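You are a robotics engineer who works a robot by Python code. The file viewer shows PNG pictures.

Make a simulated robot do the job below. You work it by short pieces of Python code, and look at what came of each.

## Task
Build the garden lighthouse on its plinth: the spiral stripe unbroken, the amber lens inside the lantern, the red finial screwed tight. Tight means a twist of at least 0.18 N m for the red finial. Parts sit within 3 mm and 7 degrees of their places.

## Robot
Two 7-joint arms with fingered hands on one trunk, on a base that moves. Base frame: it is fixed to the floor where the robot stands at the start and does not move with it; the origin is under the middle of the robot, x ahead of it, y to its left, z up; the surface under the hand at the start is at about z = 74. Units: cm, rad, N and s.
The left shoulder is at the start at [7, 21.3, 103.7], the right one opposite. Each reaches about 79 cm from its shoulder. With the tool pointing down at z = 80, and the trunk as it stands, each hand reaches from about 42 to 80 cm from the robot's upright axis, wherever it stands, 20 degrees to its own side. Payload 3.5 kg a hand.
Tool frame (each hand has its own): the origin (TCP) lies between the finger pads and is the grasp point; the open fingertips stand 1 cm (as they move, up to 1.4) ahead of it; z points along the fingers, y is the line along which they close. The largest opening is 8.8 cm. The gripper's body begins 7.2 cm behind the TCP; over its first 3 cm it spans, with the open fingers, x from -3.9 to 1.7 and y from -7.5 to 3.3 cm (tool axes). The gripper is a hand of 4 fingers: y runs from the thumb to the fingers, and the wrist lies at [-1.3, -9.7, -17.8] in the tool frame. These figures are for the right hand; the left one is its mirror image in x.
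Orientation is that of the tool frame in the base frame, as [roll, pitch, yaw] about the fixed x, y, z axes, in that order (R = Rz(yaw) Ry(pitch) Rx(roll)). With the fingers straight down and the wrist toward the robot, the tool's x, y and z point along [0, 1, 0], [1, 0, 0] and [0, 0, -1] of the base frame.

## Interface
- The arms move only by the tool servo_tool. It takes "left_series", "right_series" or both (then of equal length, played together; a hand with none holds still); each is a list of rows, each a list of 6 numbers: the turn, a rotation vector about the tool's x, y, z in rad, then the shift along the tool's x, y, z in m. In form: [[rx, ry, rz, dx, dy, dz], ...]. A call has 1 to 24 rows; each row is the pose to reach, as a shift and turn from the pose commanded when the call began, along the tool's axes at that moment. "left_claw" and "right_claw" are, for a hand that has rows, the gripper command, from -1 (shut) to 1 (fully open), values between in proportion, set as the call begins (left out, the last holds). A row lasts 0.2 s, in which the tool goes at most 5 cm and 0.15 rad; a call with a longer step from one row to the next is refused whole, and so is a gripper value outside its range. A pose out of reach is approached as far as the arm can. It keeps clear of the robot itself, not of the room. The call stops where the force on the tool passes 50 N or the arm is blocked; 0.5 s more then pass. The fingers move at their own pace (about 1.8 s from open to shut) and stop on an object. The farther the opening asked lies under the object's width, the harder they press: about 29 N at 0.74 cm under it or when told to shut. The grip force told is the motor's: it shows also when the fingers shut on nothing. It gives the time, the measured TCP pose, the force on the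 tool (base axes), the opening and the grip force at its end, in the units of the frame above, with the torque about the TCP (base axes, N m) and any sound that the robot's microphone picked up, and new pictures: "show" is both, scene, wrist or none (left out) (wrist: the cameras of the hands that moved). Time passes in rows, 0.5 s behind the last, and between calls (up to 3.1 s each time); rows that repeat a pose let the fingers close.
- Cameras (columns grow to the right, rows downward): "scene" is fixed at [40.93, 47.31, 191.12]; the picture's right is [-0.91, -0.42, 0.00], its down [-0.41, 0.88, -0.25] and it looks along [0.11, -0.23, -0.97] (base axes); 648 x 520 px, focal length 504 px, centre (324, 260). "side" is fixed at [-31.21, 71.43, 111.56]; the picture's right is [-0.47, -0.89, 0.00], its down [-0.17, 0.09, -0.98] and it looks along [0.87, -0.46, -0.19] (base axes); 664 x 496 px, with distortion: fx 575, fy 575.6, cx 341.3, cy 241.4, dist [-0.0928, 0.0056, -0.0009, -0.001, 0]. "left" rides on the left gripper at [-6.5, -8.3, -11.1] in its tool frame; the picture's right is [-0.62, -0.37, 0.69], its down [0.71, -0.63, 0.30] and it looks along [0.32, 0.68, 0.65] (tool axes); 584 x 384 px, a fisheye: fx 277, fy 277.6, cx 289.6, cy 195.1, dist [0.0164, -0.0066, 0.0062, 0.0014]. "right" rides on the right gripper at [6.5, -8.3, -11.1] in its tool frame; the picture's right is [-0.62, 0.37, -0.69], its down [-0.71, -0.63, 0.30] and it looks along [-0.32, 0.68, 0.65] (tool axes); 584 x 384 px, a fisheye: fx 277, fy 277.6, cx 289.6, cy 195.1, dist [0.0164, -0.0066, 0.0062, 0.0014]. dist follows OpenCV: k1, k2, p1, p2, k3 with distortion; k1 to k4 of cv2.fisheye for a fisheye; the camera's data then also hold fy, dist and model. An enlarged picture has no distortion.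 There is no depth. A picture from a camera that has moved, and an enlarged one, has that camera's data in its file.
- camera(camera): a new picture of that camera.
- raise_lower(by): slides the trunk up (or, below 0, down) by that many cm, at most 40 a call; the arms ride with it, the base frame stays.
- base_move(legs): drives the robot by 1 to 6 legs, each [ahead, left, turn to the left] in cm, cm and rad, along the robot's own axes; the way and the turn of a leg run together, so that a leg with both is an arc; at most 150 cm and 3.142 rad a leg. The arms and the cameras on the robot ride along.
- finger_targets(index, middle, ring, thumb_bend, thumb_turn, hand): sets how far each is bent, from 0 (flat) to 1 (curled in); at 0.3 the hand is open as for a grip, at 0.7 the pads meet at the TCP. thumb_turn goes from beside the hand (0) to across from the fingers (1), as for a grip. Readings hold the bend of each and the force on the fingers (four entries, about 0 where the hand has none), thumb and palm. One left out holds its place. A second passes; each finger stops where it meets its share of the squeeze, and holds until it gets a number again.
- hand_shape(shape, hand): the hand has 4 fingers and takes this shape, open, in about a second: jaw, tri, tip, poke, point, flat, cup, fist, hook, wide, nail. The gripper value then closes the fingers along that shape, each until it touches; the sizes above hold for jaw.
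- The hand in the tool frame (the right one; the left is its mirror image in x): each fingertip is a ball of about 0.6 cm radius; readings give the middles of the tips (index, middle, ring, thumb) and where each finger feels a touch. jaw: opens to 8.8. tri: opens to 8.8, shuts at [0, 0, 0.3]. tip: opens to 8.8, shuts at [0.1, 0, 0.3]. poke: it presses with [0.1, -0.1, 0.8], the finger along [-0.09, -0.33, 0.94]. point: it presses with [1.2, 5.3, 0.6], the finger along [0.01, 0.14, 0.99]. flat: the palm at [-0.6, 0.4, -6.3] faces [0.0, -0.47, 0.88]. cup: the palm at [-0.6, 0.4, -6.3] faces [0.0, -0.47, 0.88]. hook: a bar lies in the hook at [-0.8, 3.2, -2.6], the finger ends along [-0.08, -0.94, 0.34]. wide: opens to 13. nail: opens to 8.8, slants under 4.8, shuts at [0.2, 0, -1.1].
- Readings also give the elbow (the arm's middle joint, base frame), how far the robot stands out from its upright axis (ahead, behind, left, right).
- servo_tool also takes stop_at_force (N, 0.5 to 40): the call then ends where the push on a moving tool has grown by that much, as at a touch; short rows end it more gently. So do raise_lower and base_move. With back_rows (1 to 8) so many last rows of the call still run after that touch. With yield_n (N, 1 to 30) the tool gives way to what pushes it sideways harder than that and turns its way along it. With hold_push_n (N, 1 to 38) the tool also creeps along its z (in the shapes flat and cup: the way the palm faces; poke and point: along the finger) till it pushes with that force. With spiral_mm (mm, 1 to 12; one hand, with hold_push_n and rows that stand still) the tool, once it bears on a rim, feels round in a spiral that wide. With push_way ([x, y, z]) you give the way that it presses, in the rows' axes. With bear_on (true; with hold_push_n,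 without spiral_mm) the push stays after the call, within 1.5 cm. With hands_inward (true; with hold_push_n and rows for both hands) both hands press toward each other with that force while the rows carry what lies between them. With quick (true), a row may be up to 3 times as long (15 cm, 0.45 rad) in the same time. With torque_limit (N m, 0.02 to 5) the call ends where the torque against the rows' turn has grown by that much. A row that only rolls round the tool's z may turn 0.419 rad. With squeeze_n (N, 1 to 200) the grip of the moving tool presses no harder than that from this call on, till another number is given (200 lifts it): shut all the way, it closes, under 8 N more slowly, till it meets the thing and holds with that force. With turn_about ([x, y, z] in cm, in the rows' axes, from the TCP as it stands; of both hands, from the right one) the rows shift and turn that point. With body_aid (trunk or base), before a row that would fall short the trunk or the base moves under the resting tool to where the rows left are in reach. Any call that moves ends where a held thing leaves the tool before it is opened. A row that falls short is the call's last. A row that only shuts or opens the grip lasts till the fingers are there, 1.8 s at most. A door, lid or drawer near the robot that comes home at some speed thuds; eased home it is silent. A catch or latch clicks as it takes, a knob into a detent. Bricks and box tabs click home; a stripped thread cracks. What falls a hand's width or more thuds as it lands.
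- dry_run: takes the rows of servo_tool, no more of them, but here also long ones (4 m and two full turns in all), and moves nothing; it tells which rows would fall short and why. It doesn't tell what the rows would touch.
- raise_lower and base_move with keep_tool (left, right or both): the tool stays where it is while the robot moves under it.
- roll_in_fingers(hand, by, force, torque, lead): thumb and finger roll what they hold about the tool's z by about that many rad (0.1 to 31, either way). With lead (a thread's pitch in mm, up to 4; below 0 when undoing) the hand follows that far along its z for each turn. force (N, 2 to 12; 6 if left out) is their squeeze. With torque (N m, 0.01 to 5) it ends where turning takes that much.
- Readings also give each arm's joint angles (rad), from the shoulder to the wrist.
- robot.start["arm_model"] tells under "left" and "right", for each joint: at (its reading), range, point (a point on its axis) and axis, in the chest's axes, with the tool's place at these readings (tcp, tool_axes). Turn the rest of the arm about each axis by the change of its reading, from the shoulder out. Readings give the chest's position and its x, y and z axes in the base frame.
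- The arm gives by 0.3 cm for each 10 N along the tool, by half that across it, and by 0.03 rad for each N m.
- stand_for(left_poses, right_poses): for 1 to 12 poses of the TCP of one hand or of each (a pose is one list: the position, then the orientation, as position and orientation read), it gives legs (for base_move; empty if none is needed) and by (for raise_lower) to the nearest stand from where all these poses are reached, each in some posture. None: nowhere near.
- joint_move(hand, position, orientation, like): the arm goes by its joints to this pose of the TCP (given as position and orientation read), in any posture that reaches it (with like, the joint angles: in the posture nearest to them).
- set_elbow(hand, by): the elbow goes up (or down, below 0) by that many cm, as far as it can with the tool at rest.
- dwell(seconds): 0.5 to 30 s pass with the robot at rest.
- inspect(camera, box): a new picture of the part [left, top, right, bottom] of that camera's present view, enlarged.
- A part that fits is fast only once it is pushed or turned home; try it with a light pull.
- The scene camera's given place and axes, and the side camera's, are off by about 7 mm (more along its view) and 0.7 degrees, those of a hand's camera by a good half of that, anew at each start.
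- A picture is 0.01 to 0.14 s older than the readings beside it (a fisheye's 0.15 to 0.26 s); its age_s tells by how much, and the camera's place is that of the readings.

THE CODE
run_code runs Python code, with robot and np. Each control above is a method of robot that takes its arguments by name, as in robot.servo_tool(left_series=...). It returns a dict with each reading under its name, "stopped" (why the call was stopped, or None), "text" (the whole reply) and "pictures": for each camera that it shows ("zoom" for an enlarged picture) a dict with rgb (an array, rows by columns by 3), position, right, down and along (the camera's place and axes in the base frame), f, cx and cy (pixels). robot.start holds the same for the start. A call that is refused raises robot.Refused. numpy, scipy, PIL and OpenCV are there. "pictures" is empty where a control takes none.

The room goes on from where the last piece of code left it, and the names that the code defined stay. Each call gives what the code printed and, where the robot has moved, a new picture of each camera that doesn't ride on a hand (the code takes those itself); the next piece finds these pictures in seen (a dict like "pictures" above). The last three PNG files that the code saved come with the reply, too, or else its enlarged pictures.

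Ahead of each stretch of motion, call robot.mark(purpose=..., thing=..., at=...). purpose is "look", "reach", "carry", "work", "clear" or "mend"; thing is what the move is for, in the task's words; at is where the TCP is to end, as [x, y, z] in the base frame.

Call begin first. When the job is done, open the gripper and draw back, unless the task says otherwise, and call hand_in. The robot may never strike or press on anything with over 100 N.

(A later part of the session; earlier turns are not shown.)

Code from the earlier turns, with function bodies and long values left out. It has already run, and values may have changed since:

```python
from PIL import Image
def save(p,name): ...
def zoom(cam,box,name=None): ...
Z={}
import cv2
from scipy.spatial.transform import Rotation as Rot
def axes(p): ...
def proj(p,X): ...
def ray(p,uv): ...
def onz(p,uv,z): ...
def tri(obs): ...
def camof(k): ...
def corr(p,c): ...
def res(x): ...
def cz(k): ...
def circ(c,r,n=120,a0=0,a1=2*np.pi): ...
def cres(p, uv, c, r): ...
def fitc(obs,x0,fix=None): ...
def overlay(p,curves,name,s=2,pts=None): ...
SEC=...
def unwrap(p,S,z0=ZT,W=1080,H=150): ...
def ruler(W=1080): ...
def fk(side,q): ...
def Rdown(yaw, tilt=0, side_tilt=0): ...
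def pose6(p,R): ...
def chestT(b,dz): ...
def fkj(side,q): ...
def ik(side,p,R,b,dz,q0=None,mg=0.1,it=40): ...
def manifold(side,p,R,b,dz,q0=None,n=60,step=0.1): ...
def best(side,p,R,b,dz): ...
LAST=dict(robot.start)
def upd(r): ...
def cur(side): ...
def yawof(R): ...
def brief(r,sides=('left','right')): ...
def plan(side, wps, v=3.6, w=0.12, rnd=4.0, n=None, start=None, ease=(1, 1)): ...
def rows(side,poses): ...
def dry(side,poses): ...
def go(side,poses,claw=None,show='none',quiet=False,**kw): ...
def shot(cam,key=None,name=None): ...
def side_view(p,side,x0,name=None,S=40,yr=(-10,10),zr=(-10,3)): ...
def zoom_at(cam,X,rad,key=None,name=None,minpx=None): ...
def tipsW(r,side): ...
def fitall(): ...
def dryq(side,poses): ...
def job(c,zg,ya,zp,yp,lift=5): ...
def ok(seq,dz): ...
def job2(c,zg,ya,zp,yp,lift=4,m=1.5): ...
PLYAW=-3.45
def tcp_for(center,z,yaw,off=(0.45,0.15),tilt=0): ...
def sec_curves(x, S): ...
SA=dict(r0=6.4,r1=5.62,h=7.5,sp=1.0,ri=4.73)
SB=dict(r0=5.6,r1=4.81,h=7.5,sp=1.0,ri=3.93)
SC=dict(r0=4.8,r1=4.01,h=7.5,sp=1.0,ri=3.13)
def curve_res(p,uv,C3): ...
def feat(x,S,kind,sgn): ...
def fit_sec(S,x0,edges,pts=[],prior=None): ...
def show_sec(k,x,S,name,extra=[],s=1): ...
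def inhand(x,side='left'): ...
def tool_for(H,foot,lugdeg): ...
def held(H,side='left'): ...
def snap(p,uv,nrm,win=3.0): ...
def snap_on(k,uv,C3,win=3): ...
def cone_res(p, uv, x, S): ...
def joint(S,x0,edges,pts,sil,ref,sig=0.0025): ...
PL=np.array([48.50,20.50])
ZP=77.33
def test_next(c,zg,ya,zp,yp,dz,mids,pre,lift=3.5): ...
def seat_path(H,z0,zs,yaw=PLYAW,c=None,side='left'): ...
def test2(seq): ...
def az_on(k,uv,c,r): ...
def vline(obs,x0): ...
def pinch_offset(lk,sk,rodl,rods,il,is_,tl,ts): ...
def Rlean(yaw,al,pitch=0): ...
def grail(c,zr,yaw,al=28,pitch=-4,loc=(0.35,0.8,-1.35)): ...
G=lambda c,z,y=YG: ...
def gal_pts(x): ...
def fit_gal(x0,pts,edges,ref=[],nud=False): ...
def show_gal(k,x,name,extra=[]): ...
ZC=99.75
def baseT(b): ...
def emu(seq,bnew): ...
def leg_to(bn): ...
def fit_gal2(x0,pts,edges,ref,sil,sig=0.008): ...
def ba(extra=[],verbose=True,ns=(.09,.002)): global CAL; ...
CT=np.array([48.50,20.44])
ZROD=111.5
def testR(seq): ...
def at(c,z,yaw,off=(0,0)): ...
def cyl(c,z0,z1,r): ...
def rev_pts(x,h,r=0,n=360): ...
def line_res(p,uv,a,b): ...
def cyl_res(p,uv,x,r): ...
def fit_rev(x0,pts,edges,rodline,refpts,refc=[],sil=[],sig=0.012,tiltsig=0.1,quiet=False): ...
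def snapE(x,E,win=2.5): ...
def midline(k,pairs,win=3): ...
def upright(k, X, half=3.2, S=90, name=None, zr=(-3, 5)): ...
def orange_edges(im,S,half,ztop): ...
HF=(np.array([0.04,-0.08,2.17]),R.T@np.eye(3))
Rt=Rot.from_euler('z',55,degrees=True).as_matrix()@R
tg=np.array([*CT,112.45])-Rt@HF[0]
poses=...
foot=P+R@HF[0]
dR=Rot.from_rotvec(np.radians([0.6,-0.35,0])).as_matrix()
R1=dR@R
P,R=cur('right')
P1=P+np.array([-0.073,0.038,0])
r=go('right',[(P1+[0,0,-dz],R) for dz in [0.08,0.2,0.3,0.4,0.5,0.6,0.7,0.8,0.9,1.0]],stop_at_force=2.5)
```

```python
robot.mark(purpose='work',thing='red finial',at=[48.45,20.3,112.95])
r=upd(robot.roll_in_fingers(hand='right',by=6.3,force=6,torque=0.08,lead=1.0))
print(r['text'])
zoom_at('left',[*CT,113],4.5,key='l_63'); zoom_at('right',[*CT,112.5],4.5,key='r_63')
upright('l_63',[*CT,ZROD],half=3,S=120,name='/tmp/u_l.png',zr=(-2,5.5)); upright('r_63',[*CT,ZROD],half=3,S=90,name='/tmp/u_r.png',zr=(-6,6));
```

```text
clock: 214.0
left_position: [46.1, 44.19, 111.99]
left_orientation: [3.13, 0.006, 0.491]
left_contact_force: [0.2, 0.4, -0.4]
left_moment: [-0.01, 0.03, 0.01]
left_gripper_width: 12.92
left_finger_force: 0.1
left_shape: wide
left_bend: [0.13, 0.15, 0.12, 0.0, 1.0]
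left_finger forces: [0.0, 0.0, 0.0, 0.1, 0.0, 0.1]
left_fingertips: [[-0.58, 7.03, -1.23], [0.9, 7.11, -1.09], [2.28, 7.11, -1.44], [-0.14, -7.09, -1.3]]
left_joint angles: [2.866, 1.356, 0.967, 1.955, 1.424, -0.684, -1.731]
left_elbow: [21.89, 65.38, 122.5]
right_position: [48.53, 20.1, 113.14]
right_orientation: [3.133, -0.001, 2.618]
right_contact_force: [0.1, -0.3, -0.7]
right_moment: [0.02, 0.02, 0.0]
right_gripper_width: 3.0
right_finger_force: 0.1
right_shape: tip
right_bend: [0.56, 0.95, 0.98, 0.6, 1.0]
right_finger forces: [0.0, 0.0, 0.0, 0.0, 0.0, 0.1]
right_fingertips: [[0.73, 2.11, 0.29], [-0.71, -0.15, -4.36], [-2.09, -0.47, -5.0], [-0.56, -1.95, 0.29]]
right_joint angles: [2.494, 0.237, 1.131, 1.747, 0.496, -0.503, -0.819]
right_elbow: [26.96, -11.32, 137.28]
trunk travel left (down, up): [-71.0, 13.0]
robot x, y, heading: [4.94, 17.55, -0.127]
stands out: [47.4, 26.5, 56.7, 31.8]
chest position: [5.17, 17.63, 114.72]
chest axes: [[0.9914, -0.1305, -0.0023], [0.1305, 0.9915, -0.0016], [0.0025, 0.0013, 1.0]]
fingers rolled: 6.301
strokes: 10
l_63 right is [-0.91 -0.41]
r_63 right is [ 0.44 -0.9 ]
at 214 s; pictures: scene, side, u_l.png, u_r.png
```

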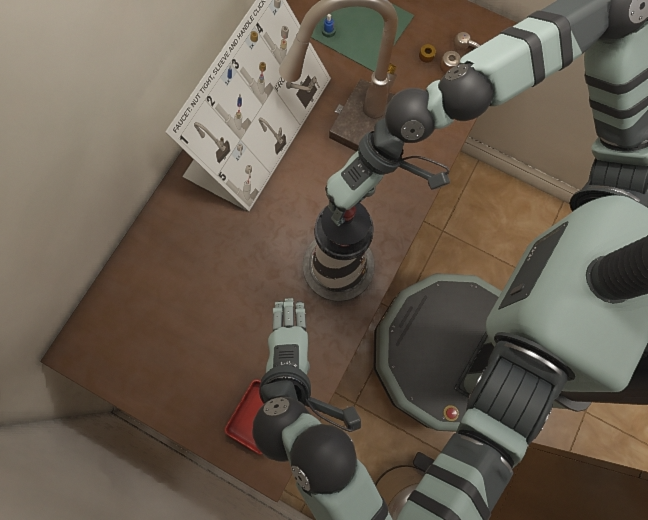

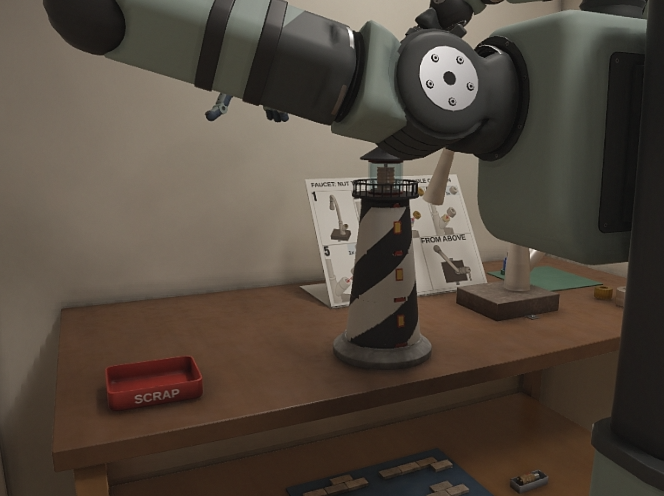

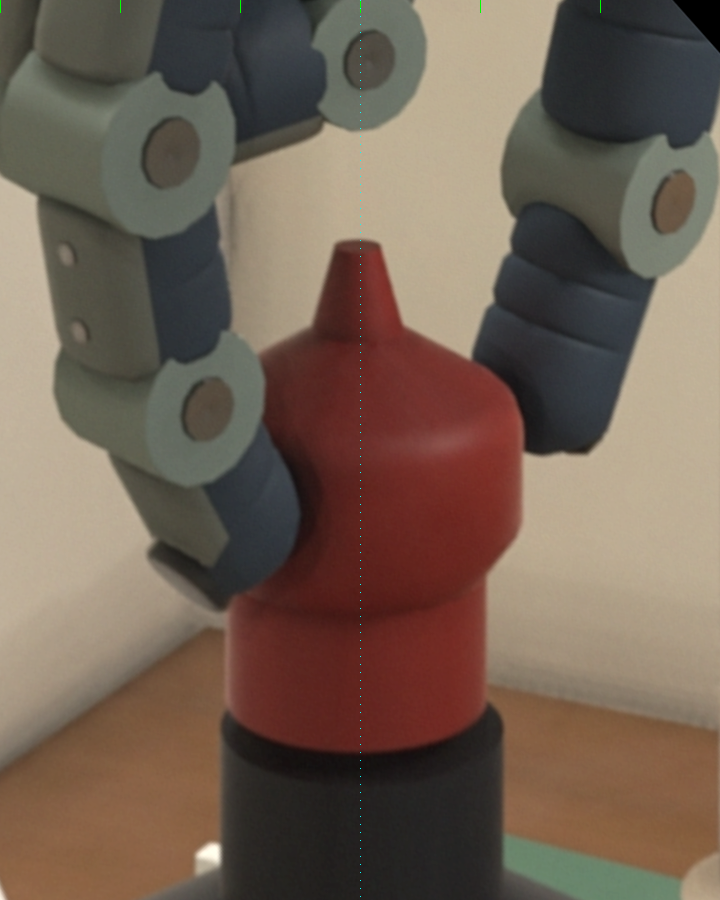

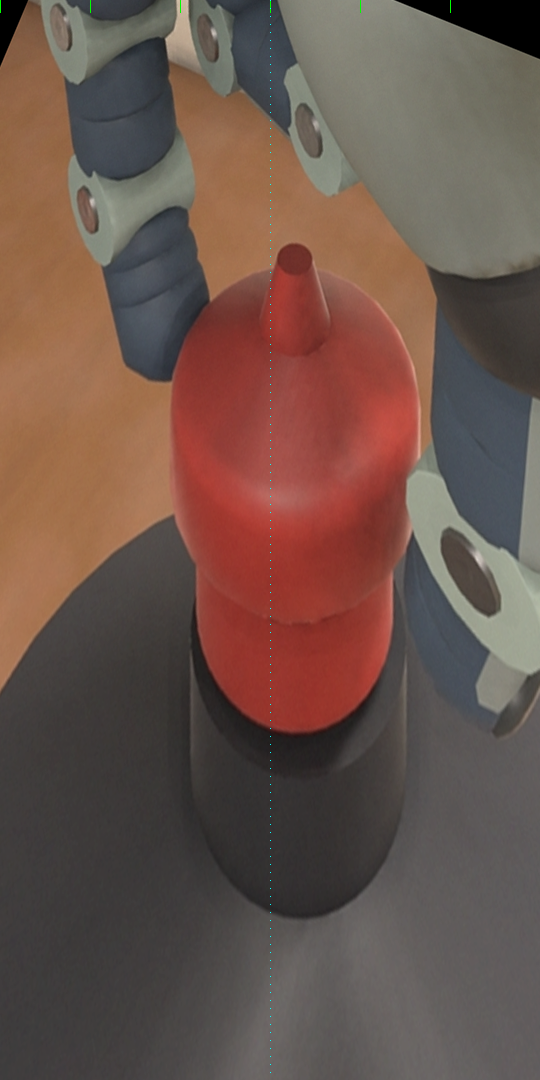

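```python
zoom_at('side',[*CT,90],19,key='si_63'); zoom_at('side',[*CT,101],7,key='si_63b')
r=upd(robot.roll_in_fingers(hand='right',by=14,force=6,torque=0.1,lead=1.5))
print('\n'.join(l for l in r['text'].split('\n') if not l.startswith('left')))
zoom_at('left',[*CT,113],4.5,key='l_64'); zoom_at('right',[*CT,112.5],4.5,key='r_64'); zoom_at('side',[*CT,90],19,key='si_64')
upright('l_64',[*CT,ZROD],half=3,S=120,name='/tmp/u_l.png',zr=(-2,5.5)); upright('r_64',[*CT,ZROD],half=3,S=90,name='/tmp/u_r.png',zr=(-6,6));
Image.fromarray(np.clip(np.hstack([np.asarray(Z[k]['rgb'])[:,150:520] for k in ['si_63','si_64']])*1.5,0,255).astype('uint8')).save('/tmp/cmp.png')
```

```text
clock: 268.2
right_position: [48.59, 20.23, 113.0]
right_orientation: [3.132, -0.004, 2.647]
right_contact_force: [-0.1, 0.6, -1.0]
right_moment: [-0.02, -0.01, 0.02]
right_gripper_width: 4.45
right_finger_force: 0.1
right_shape: tip
right_bend: [0.5, 0.93, 0.95, 0.5, 1.0]
right_finger forces: [0.0, 0.0, 0.1, 0.0, 0.0, 0.1]
right_fingertips: [[0.0, 2.82, 0.33], [-0.69, -0.32, -4.06], [-2.0, -0.62, -4.57], [0.01, -2.93, 0.25]]
right_joint angles: [2.491, 0.232, 1.115, 1.738, 0.469, -0.518, -0.838]
right_elbow: [27.17, -11.22, 137.32]
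trunk travel left (down, up): [-71.0, 13.0]
robot x, y, heading: [4.94, 17.55, -0.127]
stands out: [47.5, 26.5, 56.7, 31.7]
chest position: [5.19, 17.63, 114.72]
chest axes: [[0.9915, -0.1305, -0.0025], [0.1305, 0.9915, -0.0016], [0.0027, 0.0012, 1.0]]
fingers rolled: 13.945
strokes: 21
stopped: the twist at the wrist rose to the torque asked for
l_64 right is [-0.91 -0.4 ]
r_64 right is [ 0.47 -0.88]
at 268 s; pictures: scene, side, u_l.png, u_r.png, cmp.png
```

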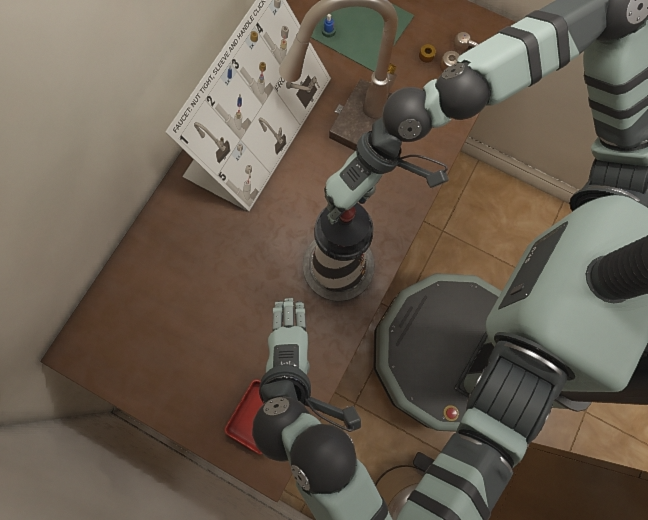

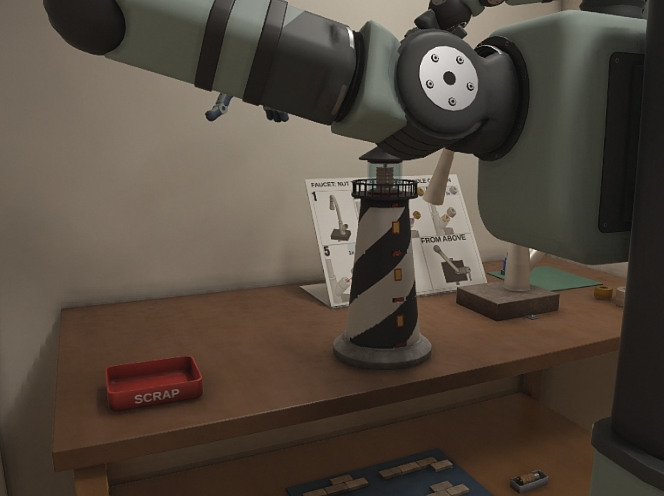

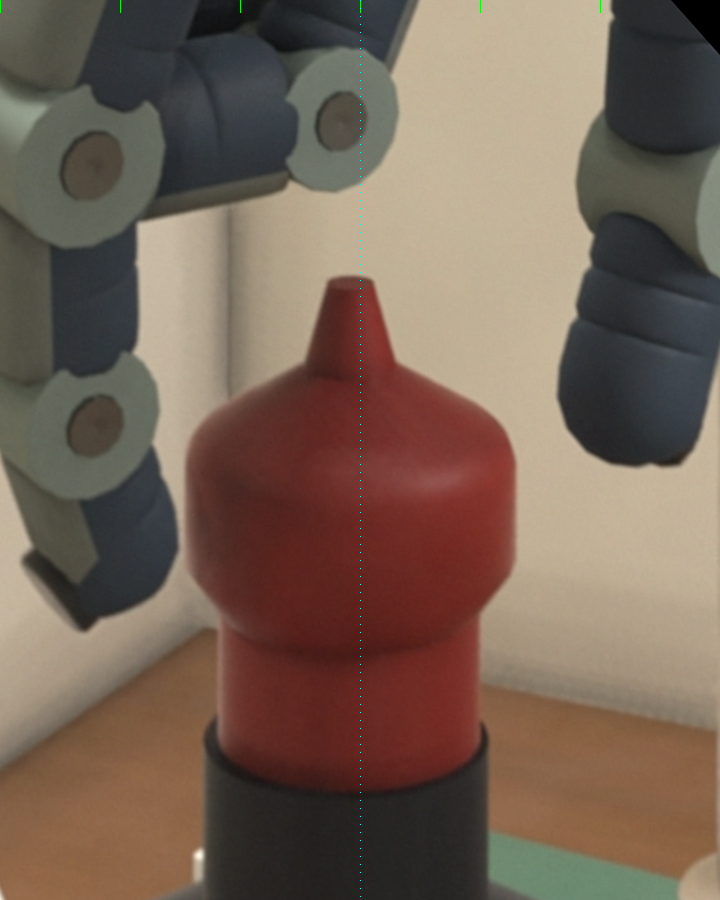

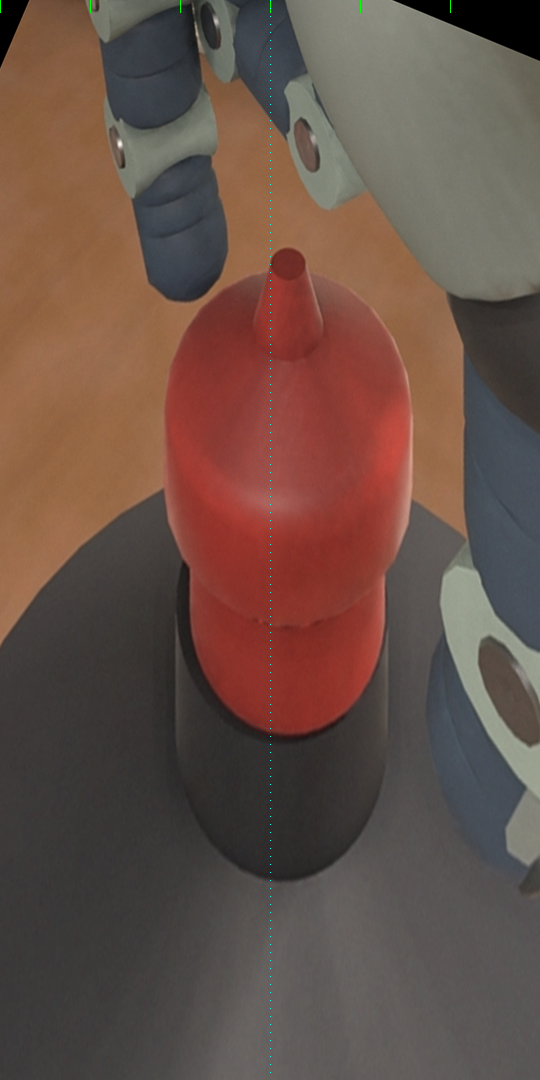

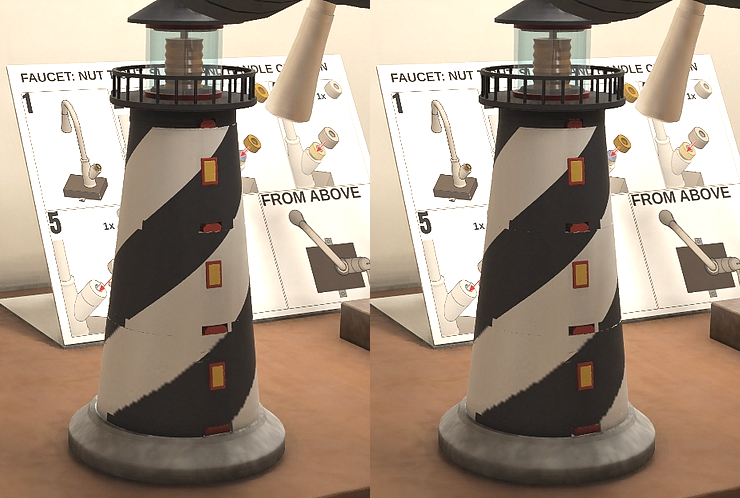

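```python
ims=[]
for i,z in enumerate([77,85,93,100.5]):
    zoom_at('side',[*CT,z],7.5,key=f'si_65{i}')
    ims.append(np.clip(np.asarray(Z[f'si_65{i}']['rgb'])*1.8,0,255).astype('uint8'))
Image.fromarray(np.vstack([np.hstack([ims[3],ims[2]]),np.hstack([ims[1],ims[0]])])).save('/tmp/j.png')
print([k for k in Z if k.startswith('si_')])
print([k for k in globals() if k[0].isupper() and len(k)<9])
```

```text
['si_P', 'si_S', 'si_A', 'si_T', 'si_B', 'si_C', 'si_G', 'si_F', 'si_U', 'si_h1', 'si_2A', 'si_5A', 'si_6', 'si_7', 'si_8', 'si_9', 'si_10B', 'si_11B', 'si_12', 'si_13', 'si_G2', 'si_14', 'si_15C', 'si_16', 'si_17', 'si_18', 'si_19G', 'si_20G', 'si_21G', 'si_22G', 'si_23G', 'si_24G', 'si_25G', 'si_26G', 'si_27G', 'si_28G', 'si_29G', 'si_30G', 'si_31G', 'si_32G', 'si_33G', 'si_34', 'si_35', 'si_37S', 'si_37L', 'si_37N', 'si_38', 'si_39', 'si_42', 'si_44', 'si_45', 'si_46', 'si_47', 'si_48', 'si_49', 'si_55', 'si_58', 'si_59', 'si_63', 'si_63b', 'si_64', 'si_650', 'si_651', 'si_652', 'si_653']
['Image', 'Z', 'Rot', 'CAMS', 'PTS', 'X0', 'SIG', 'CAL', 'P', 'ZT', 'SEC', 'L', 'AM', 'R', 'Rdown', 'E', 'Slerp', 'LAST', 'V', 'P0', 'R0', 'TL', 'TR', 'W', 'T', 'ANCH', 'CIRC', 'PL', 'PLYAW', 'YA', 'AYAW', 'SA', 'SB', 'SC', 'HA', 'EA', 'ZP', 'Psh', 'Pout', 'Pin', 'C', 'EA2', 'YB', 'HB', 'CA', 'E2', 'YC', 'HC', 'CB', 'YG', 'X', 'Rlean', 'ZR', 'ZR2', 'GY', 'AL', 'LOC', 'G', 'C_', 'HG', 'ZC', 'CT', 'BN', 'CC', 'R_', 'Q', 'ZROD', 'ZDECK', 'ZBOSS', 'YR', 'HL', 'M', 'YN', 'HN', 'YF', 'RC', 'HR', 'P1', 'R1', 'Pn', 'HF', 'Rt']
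at 268 s; pictures: j.png
```

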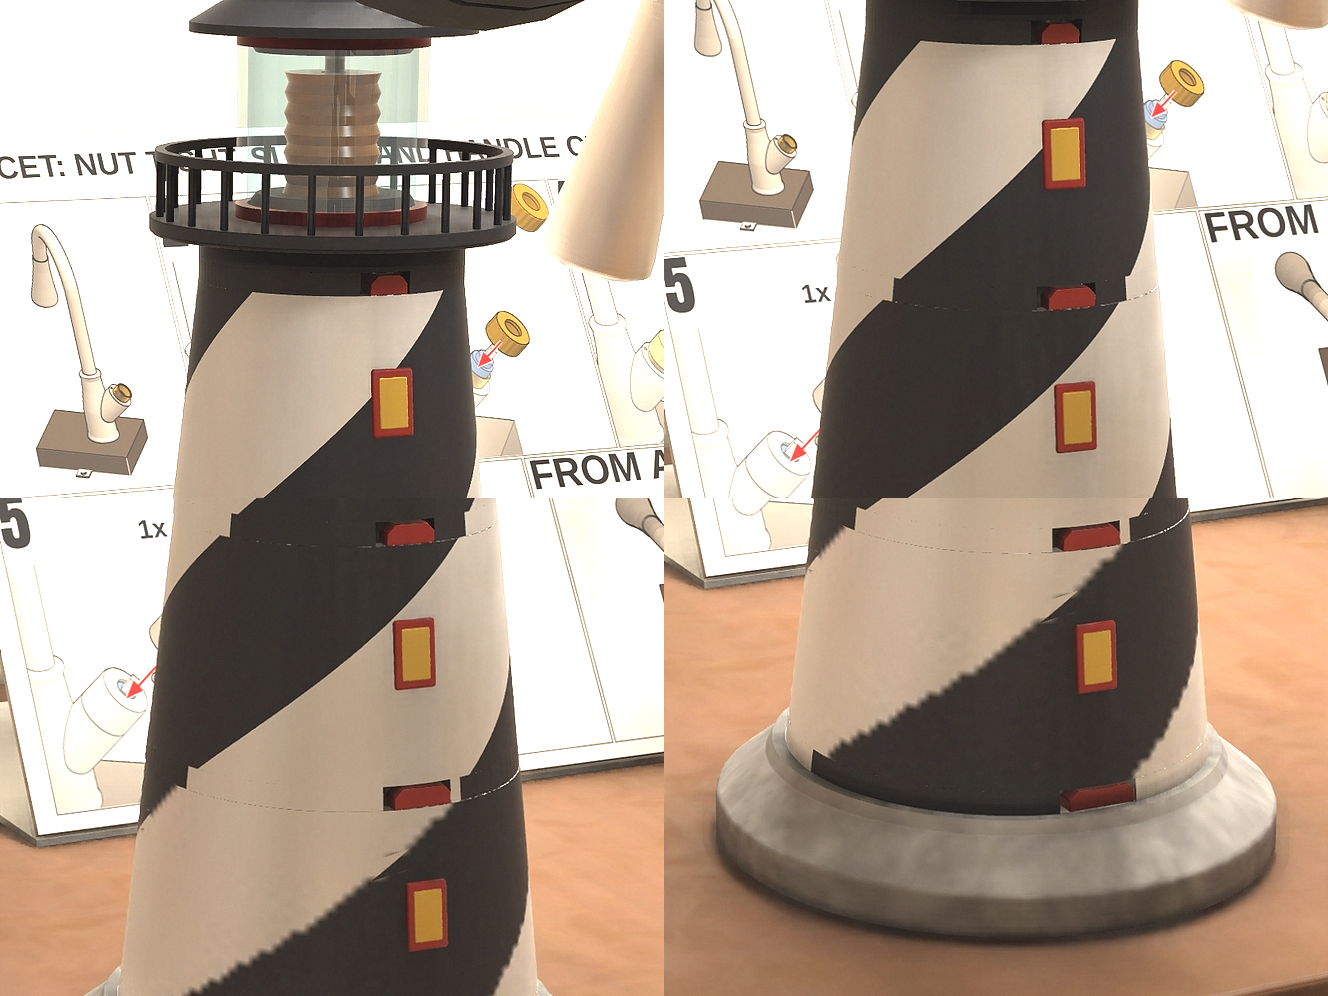

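```python
print(SEC,ZP,ZC,PL,PLYAW,SA,SB,SC)
p=cz('si_651'); print(p['position'])
def unwrap(keys,rf,az=(120,215),zr=(75,101),Sa=10,Sz=40,c=CT):
    A,B=np.meshgrid(np.arange(az[0],az[1],1/Sa),np.arange(zr[1],zr[0],-1/Sz))
    rr=rf(B); Q=np.stack([c[0]+rr*np.cos(np.radians(A)),c[1]+rr*np.sin(np.radians(A)),B],-1)
    out=np.zeros((*A.shape,3),'uint8'); best=np.full(A.shape,1e9)
    for k in keys:
        p=cz(k); uv=proj(p,Q.reshape(-1,3)).reshape(*A.shape,2).astype('float32'); H,W=p['rgb'].shape[:2]
        d=np.maximum(abs(uv[...,0]-W/2)/W,abs(uv[...,1]-H/2)/H); im=cv2.remap(np.asarray(p['rgb']).astype('uint8'),uv[...,0],uv[...,1],cv2.INTER_CUBIC)
        m=(d<best)&(d<0.5); out[m]=im[m]; best[m]=d[m]
    return out
for i in range(4): upright(f'si_65{i}',[*CT,[77,85,93,100.5][i]],half=7.5,S=50,zr=(-4,4),name=f'/tmp/t{i}.png')
Image.fromarray(np.vstack([np.asarray(Image.open(f'/tmp/t{i}.png')) for i in [3,2,1,0]])).save('/tmp/tt.png')
```

```text
{'A': {'c': array([75.28, 39.66]), 'r0': 6.4, 'r1': 5.62, 'h': 7.6}, 'B': {'c': array([65.37, 58.81]), 'r0': 5.62, 'r1': 4.82, 'h': 7.65}, 'C': {'c': array([87.17, 56.04]), 'r0': 4.82, 'r1': 4.03, 'h': 7.65}} 77.33 99.75 [48.5 20.5] -3.45 {'r0': 6.4, 'r1': 5.62, 'h': 7.5, 'sp': 1.0, 'ri': 4.73} {'r0': 5.6, 'r1': 4.81, 'h': 7.5, 'sp': 1.0, 'ri': 3.93} {'r0': 4.8, 'r1': 4.01, 'h': 7.5, 'sp': 1.0, 'ri': 3.13}
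[-30.96  70.83 111.54]
si_650 right is [-0.54 -0.84]
si_651 right is [-0.54 -0.84]
si_652 right is [-0.54 -0.84]
si_653 right is [-0.54 -0.84]
at 268 s; pictures: t2.png, t3.png, tt.png
```

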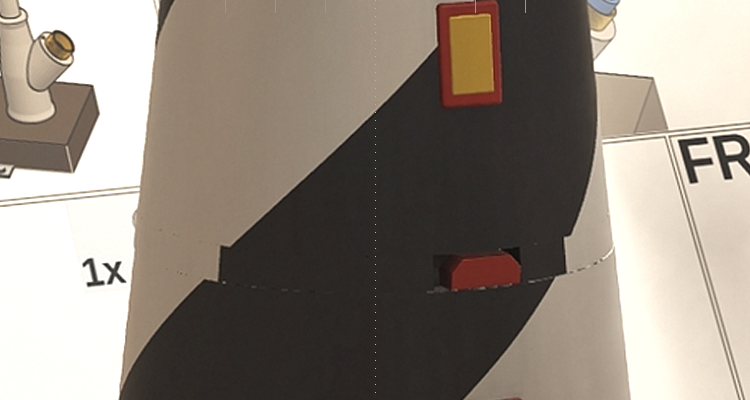

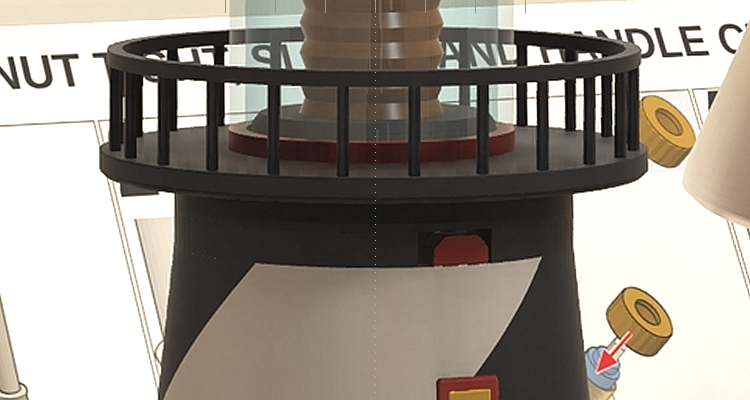

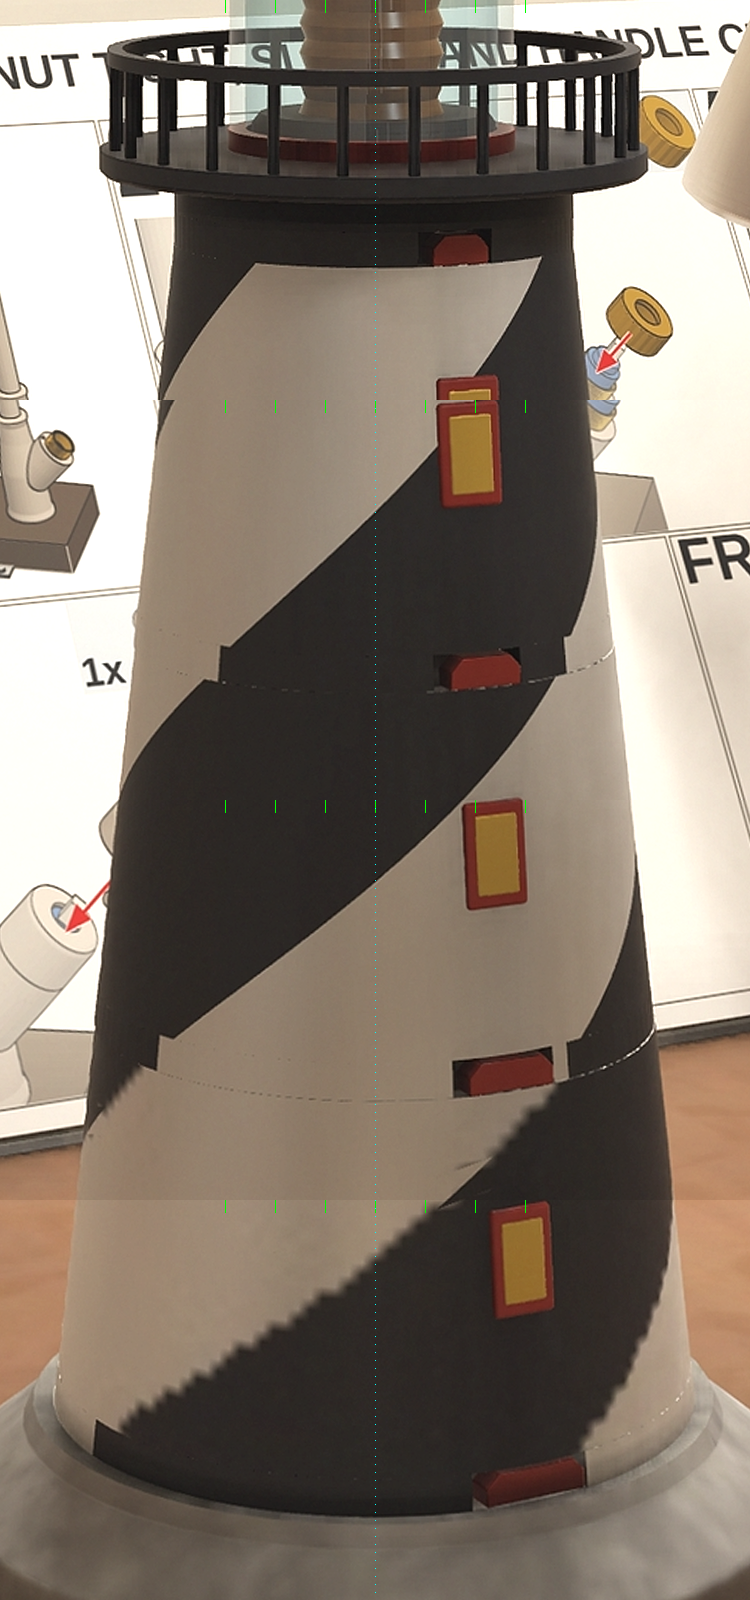

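```python
def uvof(k,X,px,py,half,S,zr):
    p=cz(k); n=np.r_[np.array(X[:2])-p['position'][:2],0]; n/=np.linalg.norm(n); u=np.array([n[1],-n[0],0])
    return np.array(X)+(px/S-half)*u+np.array([0,0,zr[1]-py/S])
def tool_of(k,Q,ztool):
    p=Z[k]; pc=cz(k)
    # tool pose of that picture from the nominal mount
    M=np.array([[-0.62,0.37,-0.69],[-0.71,-0.63,0.30],[-0.32,0.68,0.65]])
    P,R=cur('right'); p0=Z['r_64']
    B0=np.array([p0['right'],p0['down'],p0['along']]).T; B=np.array([p['right'],p['down'],p['along']]).T
    Rk=B@B0.T@R; Pk=np.array(p['position'])+Rk@(R.T@(P-np.array(p0['position'])))
    o=Rk.T@(pc['position']-Pk); d=Rk.T@(Q-pc['position']); return o+d*(ztool-o[2])/d[2]
for k,px,py in [('r_60',228,135),('r_61',281,176),('r_62',289,259),('r_63',295,259),('r_64',288,264)]:
    print(k,tool_of(k,uvof(k,[*CT,ZROD],px,py,3,90,(-6,6)),-1.63))
print(tipsW(LAST,'right'))
p=cz('l_64'); 
zoom_at('left',[*CT,113],5.5,key='l_66'); zoom_at('scene',[*CT,113],5.5,key='sc_66',name='/tmp/sc66.png')
T=tipsW(LAST,'right'); overlay(cz('l_66'),[circ([*CT,112.8],1.4)],'/tmp/ol.png',s=1,pts=np.array([T[0],T[3],(T[0]+T[3])/2]))
```

```text
r_60 [-0.02 -0.19 -1.63]
r_61 [-0.02 -0.2  -1.63]
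r_62 [-0.03 -0.19 -1.63]
r_63 [-0.13  0.02 -1.63]
r_64 [ 0.06 -0.01 -1.63]
[[ 49.93  22.72 112.7 ]
 [ 49.04  19.58 117.05]
 [ 50.05  18.69 117.56]
 [ 47.19  17.66 112.72]]
at 268 s; pictures: sc66.png, ol.png
```

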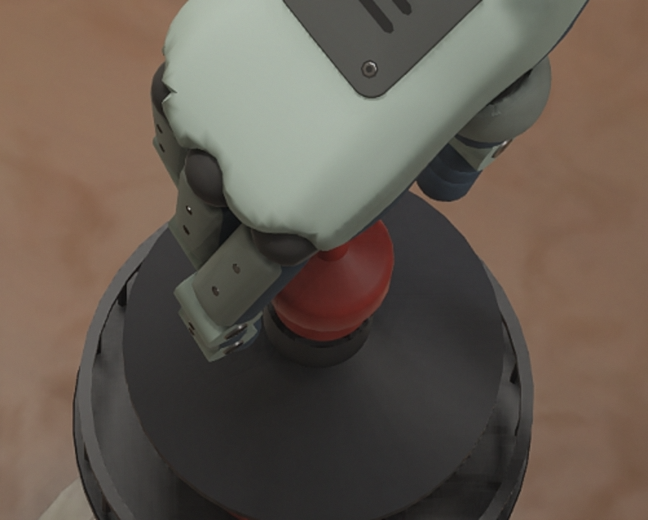

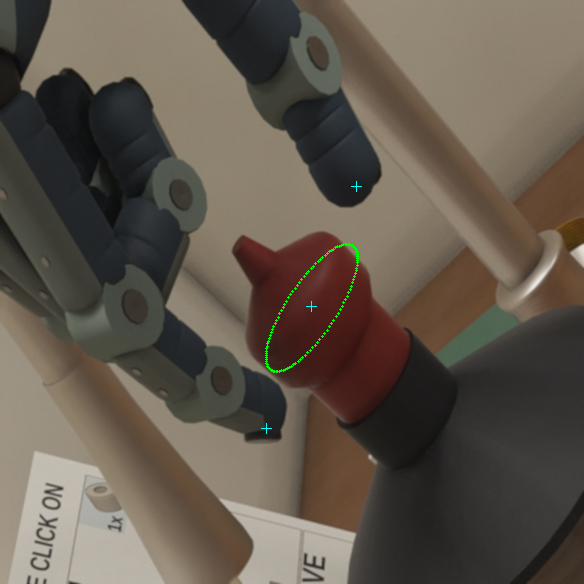

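```python
P,R=cur('right')
Pn=P+R@np.array([0.06,0.14,0])
robot.mark(purpose='work',thing='red finial',at=[float(v) for v in Pn])
r=go('right',[(Pn,R)]*5,claw=-1,squeeze_n=22)
print(r['right_fingertips'],r['right_touch'],r.get('right_mean force'))
zoom_at('left',[*CT,113],4.5,key='l_67'); zoom_at('right',[*CT,112.5],4.5,key='r_67')
upright('l_67',[*CT,ZROD],half=3,S=120,name='/tmp/u_l.png',zr=(-2,5.5)); upright('r_67',[*CT,ZROD],half=3,S=90,name='/tmp/u_r.png',zr=(-6,6));
```

```text
t 269.6 stopped: None | base [4.94, 17.55, -0.127] chest z 114.72
  right [ 48.54  20.33 112.98] yaw 61.5 lean [0.03 0.54] F [1.0, 0.3, -0.4] M [0.0, -0.01, 0.0] w 2.45 grip 21.6 [3.1, 0.0, 0.0, 0.0, 2.6, 0.0]
     q [2.491, 0.227, 1.117, 1.735, 0.469, -0.518, -0.833] elbow [27.01, -11.07, 137.2]
[[0.03, 1.79, 0.26], [-0.69, -0.32, -4.06], [-2.14, -0.6, -4.61], [0.0, -1.67, 0.16]] [[-0.06, 1.4, 0.34], None, None, [0.03, -1.23, 0.33]] [0.31, 0.32, 0.15]
l_67 right is [-0.91 -0.41]
r_67 right is [ 0.44 -0.9 ]
at 270 s; pictures: scene, side, u_l.png, u_r.png
```

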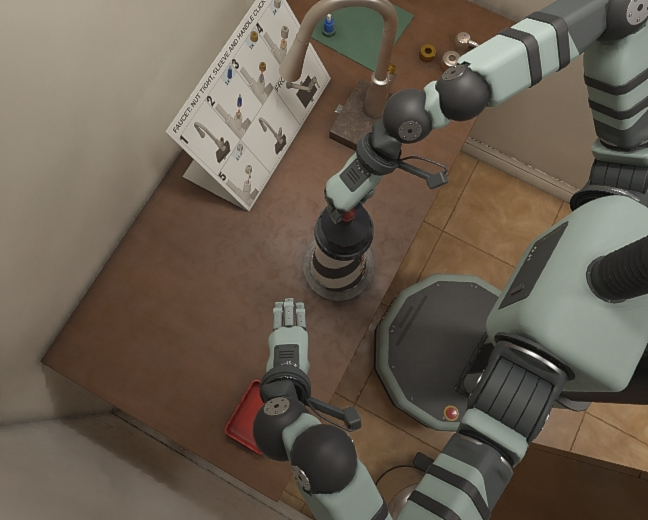

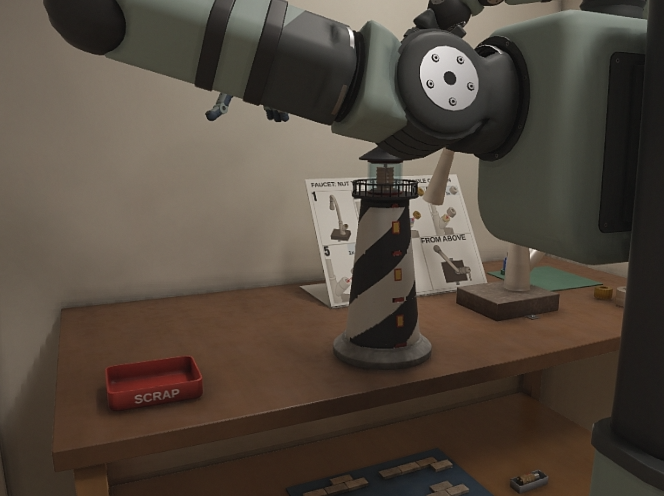

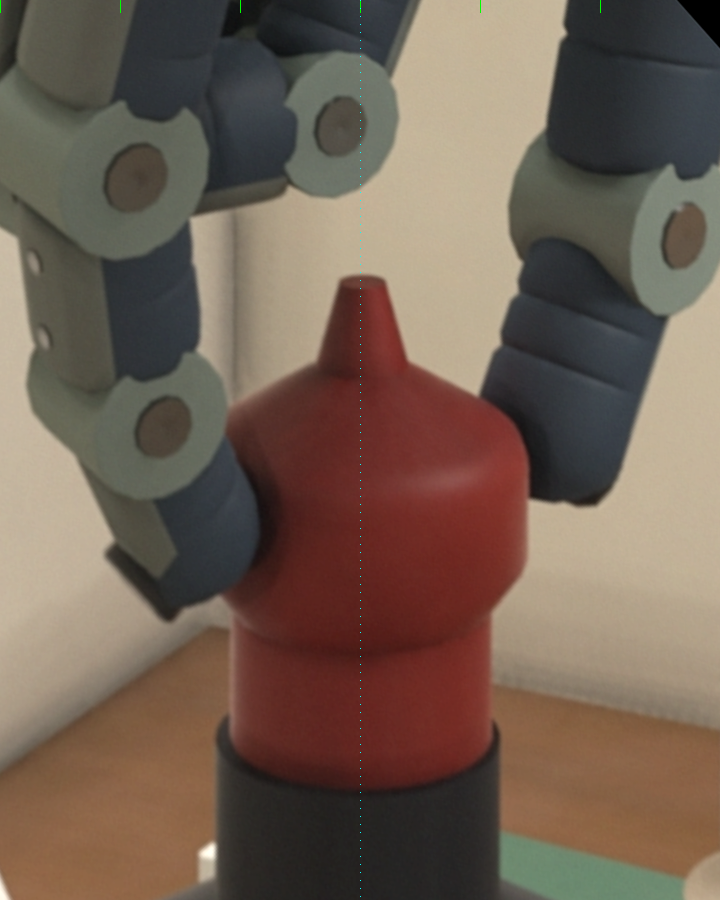

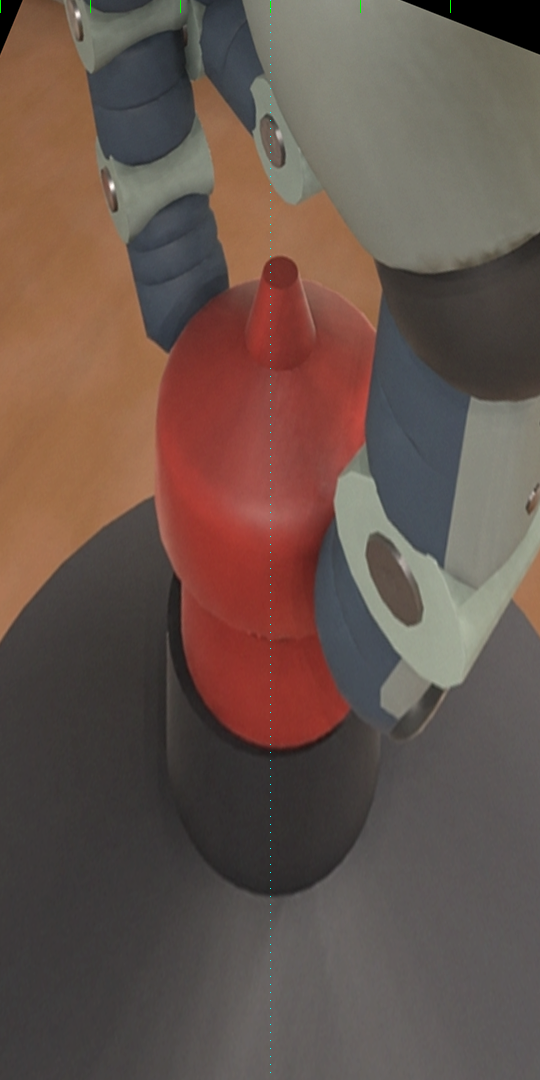

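```python
ser=[[0,0,0,0,0,0]]*2+[[0,0,0.035*i,0,0,0] for i in range(1,21)]
r=upd(robot.servo_tool(right_series=ser,torque_limit=0.22,turn_about=[0.03,0.03,0],show='none')); brief(r,('right',))
print(r['right_fingertips'],r['right_touch'])
zoom_at('left',[*CT,113],4.5,key='l_68'); zoom_at('right',[*CT,112.5],4.5,key='r_68')
upright('l_68',[*CT,ZROD],half=3,S=120,name='/tmp/u_l.png',zr=(-2,5.5)); upright('r_68',[*CT,ZROD],half=3,S=90,name='/tmp/u_r.png',zr=(-6,6));
```

```text
t 274.1 stopped: stopped in row 15 (right hand): the torque grew by the amount asked; the commanded pose is now the measured one | base [4.94, 17.55, -0.127] chest z 114.71
  right [ 48.38  20.42 113.06] yaw 38.1 lean [-0.04  0.48] F [0.6, 1.4, -0.5] M [0.01, -0.01, 0.22] w 1.87 grip 22.1 [22.3, 0.0, 0.1, 0.0, 18.7, 0.1]
     q [2.583, 0.166, 1.147, 1.817, 0.644, -0.349, -0.428] elbow [25.4, -9.1, 138.89]
[[0.11, 1.61, 0.33], [-0.72, -0.26, -4.94], [-2.1, -0.33, -5.47], [0.29, -1.58, 0.22]] [[-0.08, 1.28, 0.27], None, None, [0.01, -1.28, 0.17]]
l_68 right is [-0.91 -0.4 ]
r_68 right is [ 0.05 -1.  ]
at 274 s; pictures: scene, side, u_l.png, u_r.png
```

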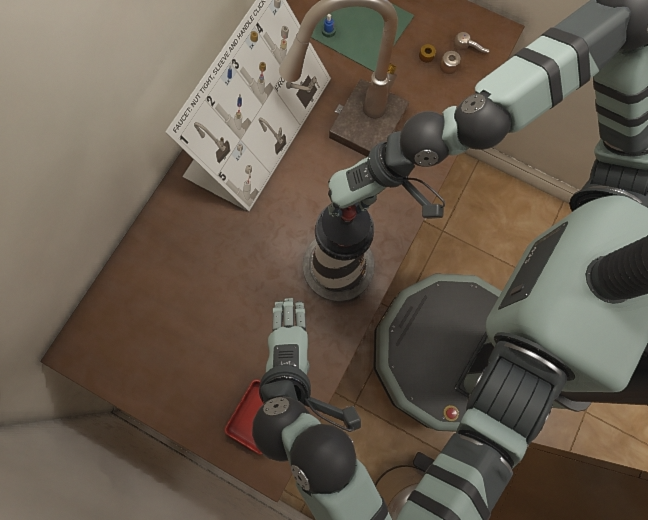

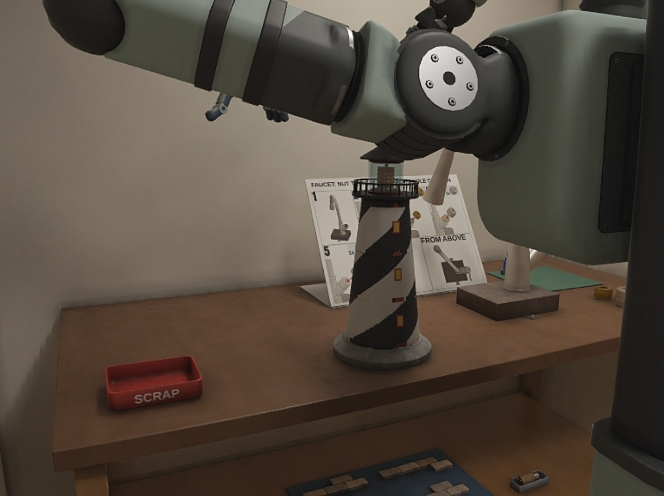

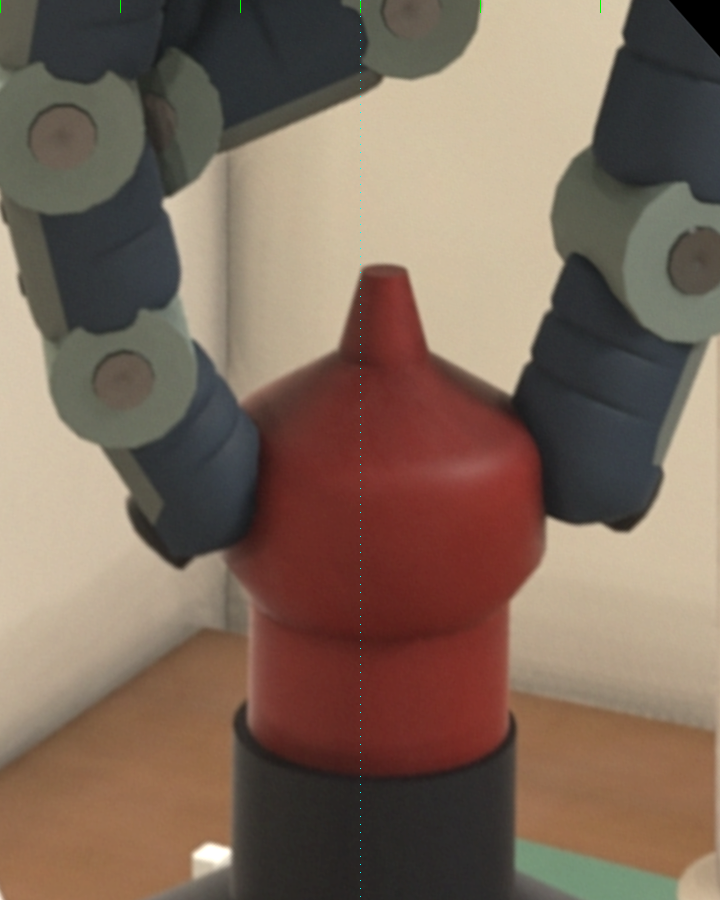

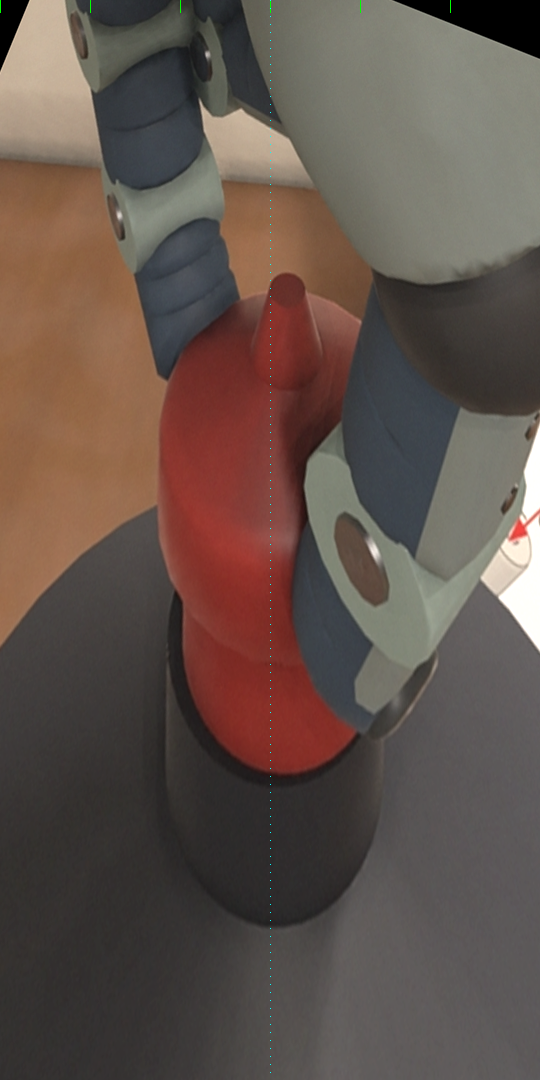

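```python
def tower(tag,name):
    out=[]
    for i,z in enumerate([77,85,93,101]):
        zoom_at('side',[*CT,z],7.5,key=f'si_{tag}{i}')
        p=cz(f'si_{tag}{i}'); n=np.r_[CT-p['position'][:2],0]; n/=np.linalg.norm(n); u=np.array([n[1],-n[0],0])
        zr={0:(-5,4),3:(-4,7.5)}.get(i,(-4,4)); S=40
        A,B=np.meshgrid(np.arange(-8.5,8.5,1/S),np.arange(zr[1],zr[0],-1/S))
        Q=np.array([*CT,z])+A[...,None]*u+B[...,None]*np.array([0,0,1.]); uv=proj(p,Q.reshape(-1,3)).reshape(*A.shape,2).astype('float32')
        out.append(np.clip(cv2.remap(np.asarray(p['rgb']).astype('uint8'),uv[...,0],uv[...,1],cv2.INTER_CUBIC)*1.8,0,255).astype('uint8'))
    im=np.vstack(out[::-1]); Image.fromarray(im).save(name); return im
T68=tower('68','/tmp/tt.png')
```

```text
at 274 s; pictures: tt.png
```

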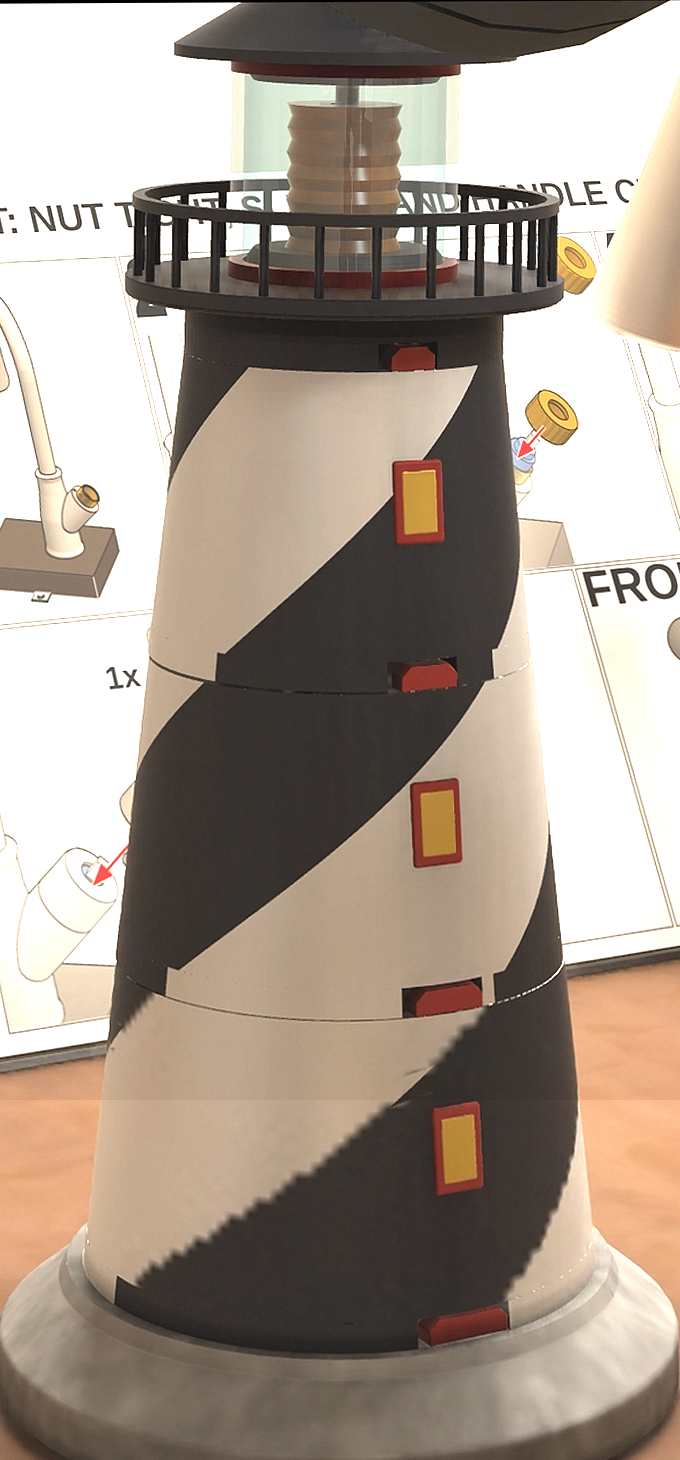

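```python
P,R=cur('right')
d=R.T@np.array([0.06,0.13,-0.09])/100
ser=[[0,0,0.012*i,*[float(v) for v in d*min(1,i/2)]] for i in range(1,9)]
r=upd(robot.servo_tool(right_series=ser,torque_limit=0.04,show='none')); brief(r,('right',))
print(r['right_fingertips'],r['right_touch'])
T69=tower('69','/tmp/tt.png')
```

```text
t 276.7 stopped: None | base [4.94, 17.55, -0.127] chest z 114.72
  right [ 48.44  20.43 112.95] yaw 32.6 lean [0.02 0.56] F [0.0, 0.8, 1.3] M [-0.01, -0.04, 0.23] w 1.87 grip 21.7 [23.0, 0.0, 0.0, 0.1, 19.1, 0.0]
     q [2.602, 0.136, 1.154, 1.822, 0.688, -0.325, -0.328] elbow [24.99, -8.05, 139.51]
[[0.11, 1.61, 0.33], [-0.72, -0.26, -4.94], [-2.1, -0.33, -5.47], [0.05, -1.53, 0.16]] [[-0.04, 1.41, 0.32], None, None, [0.13, -1.27, 0.17]]
at 277 s; pictures: scene, side, tt.png
```

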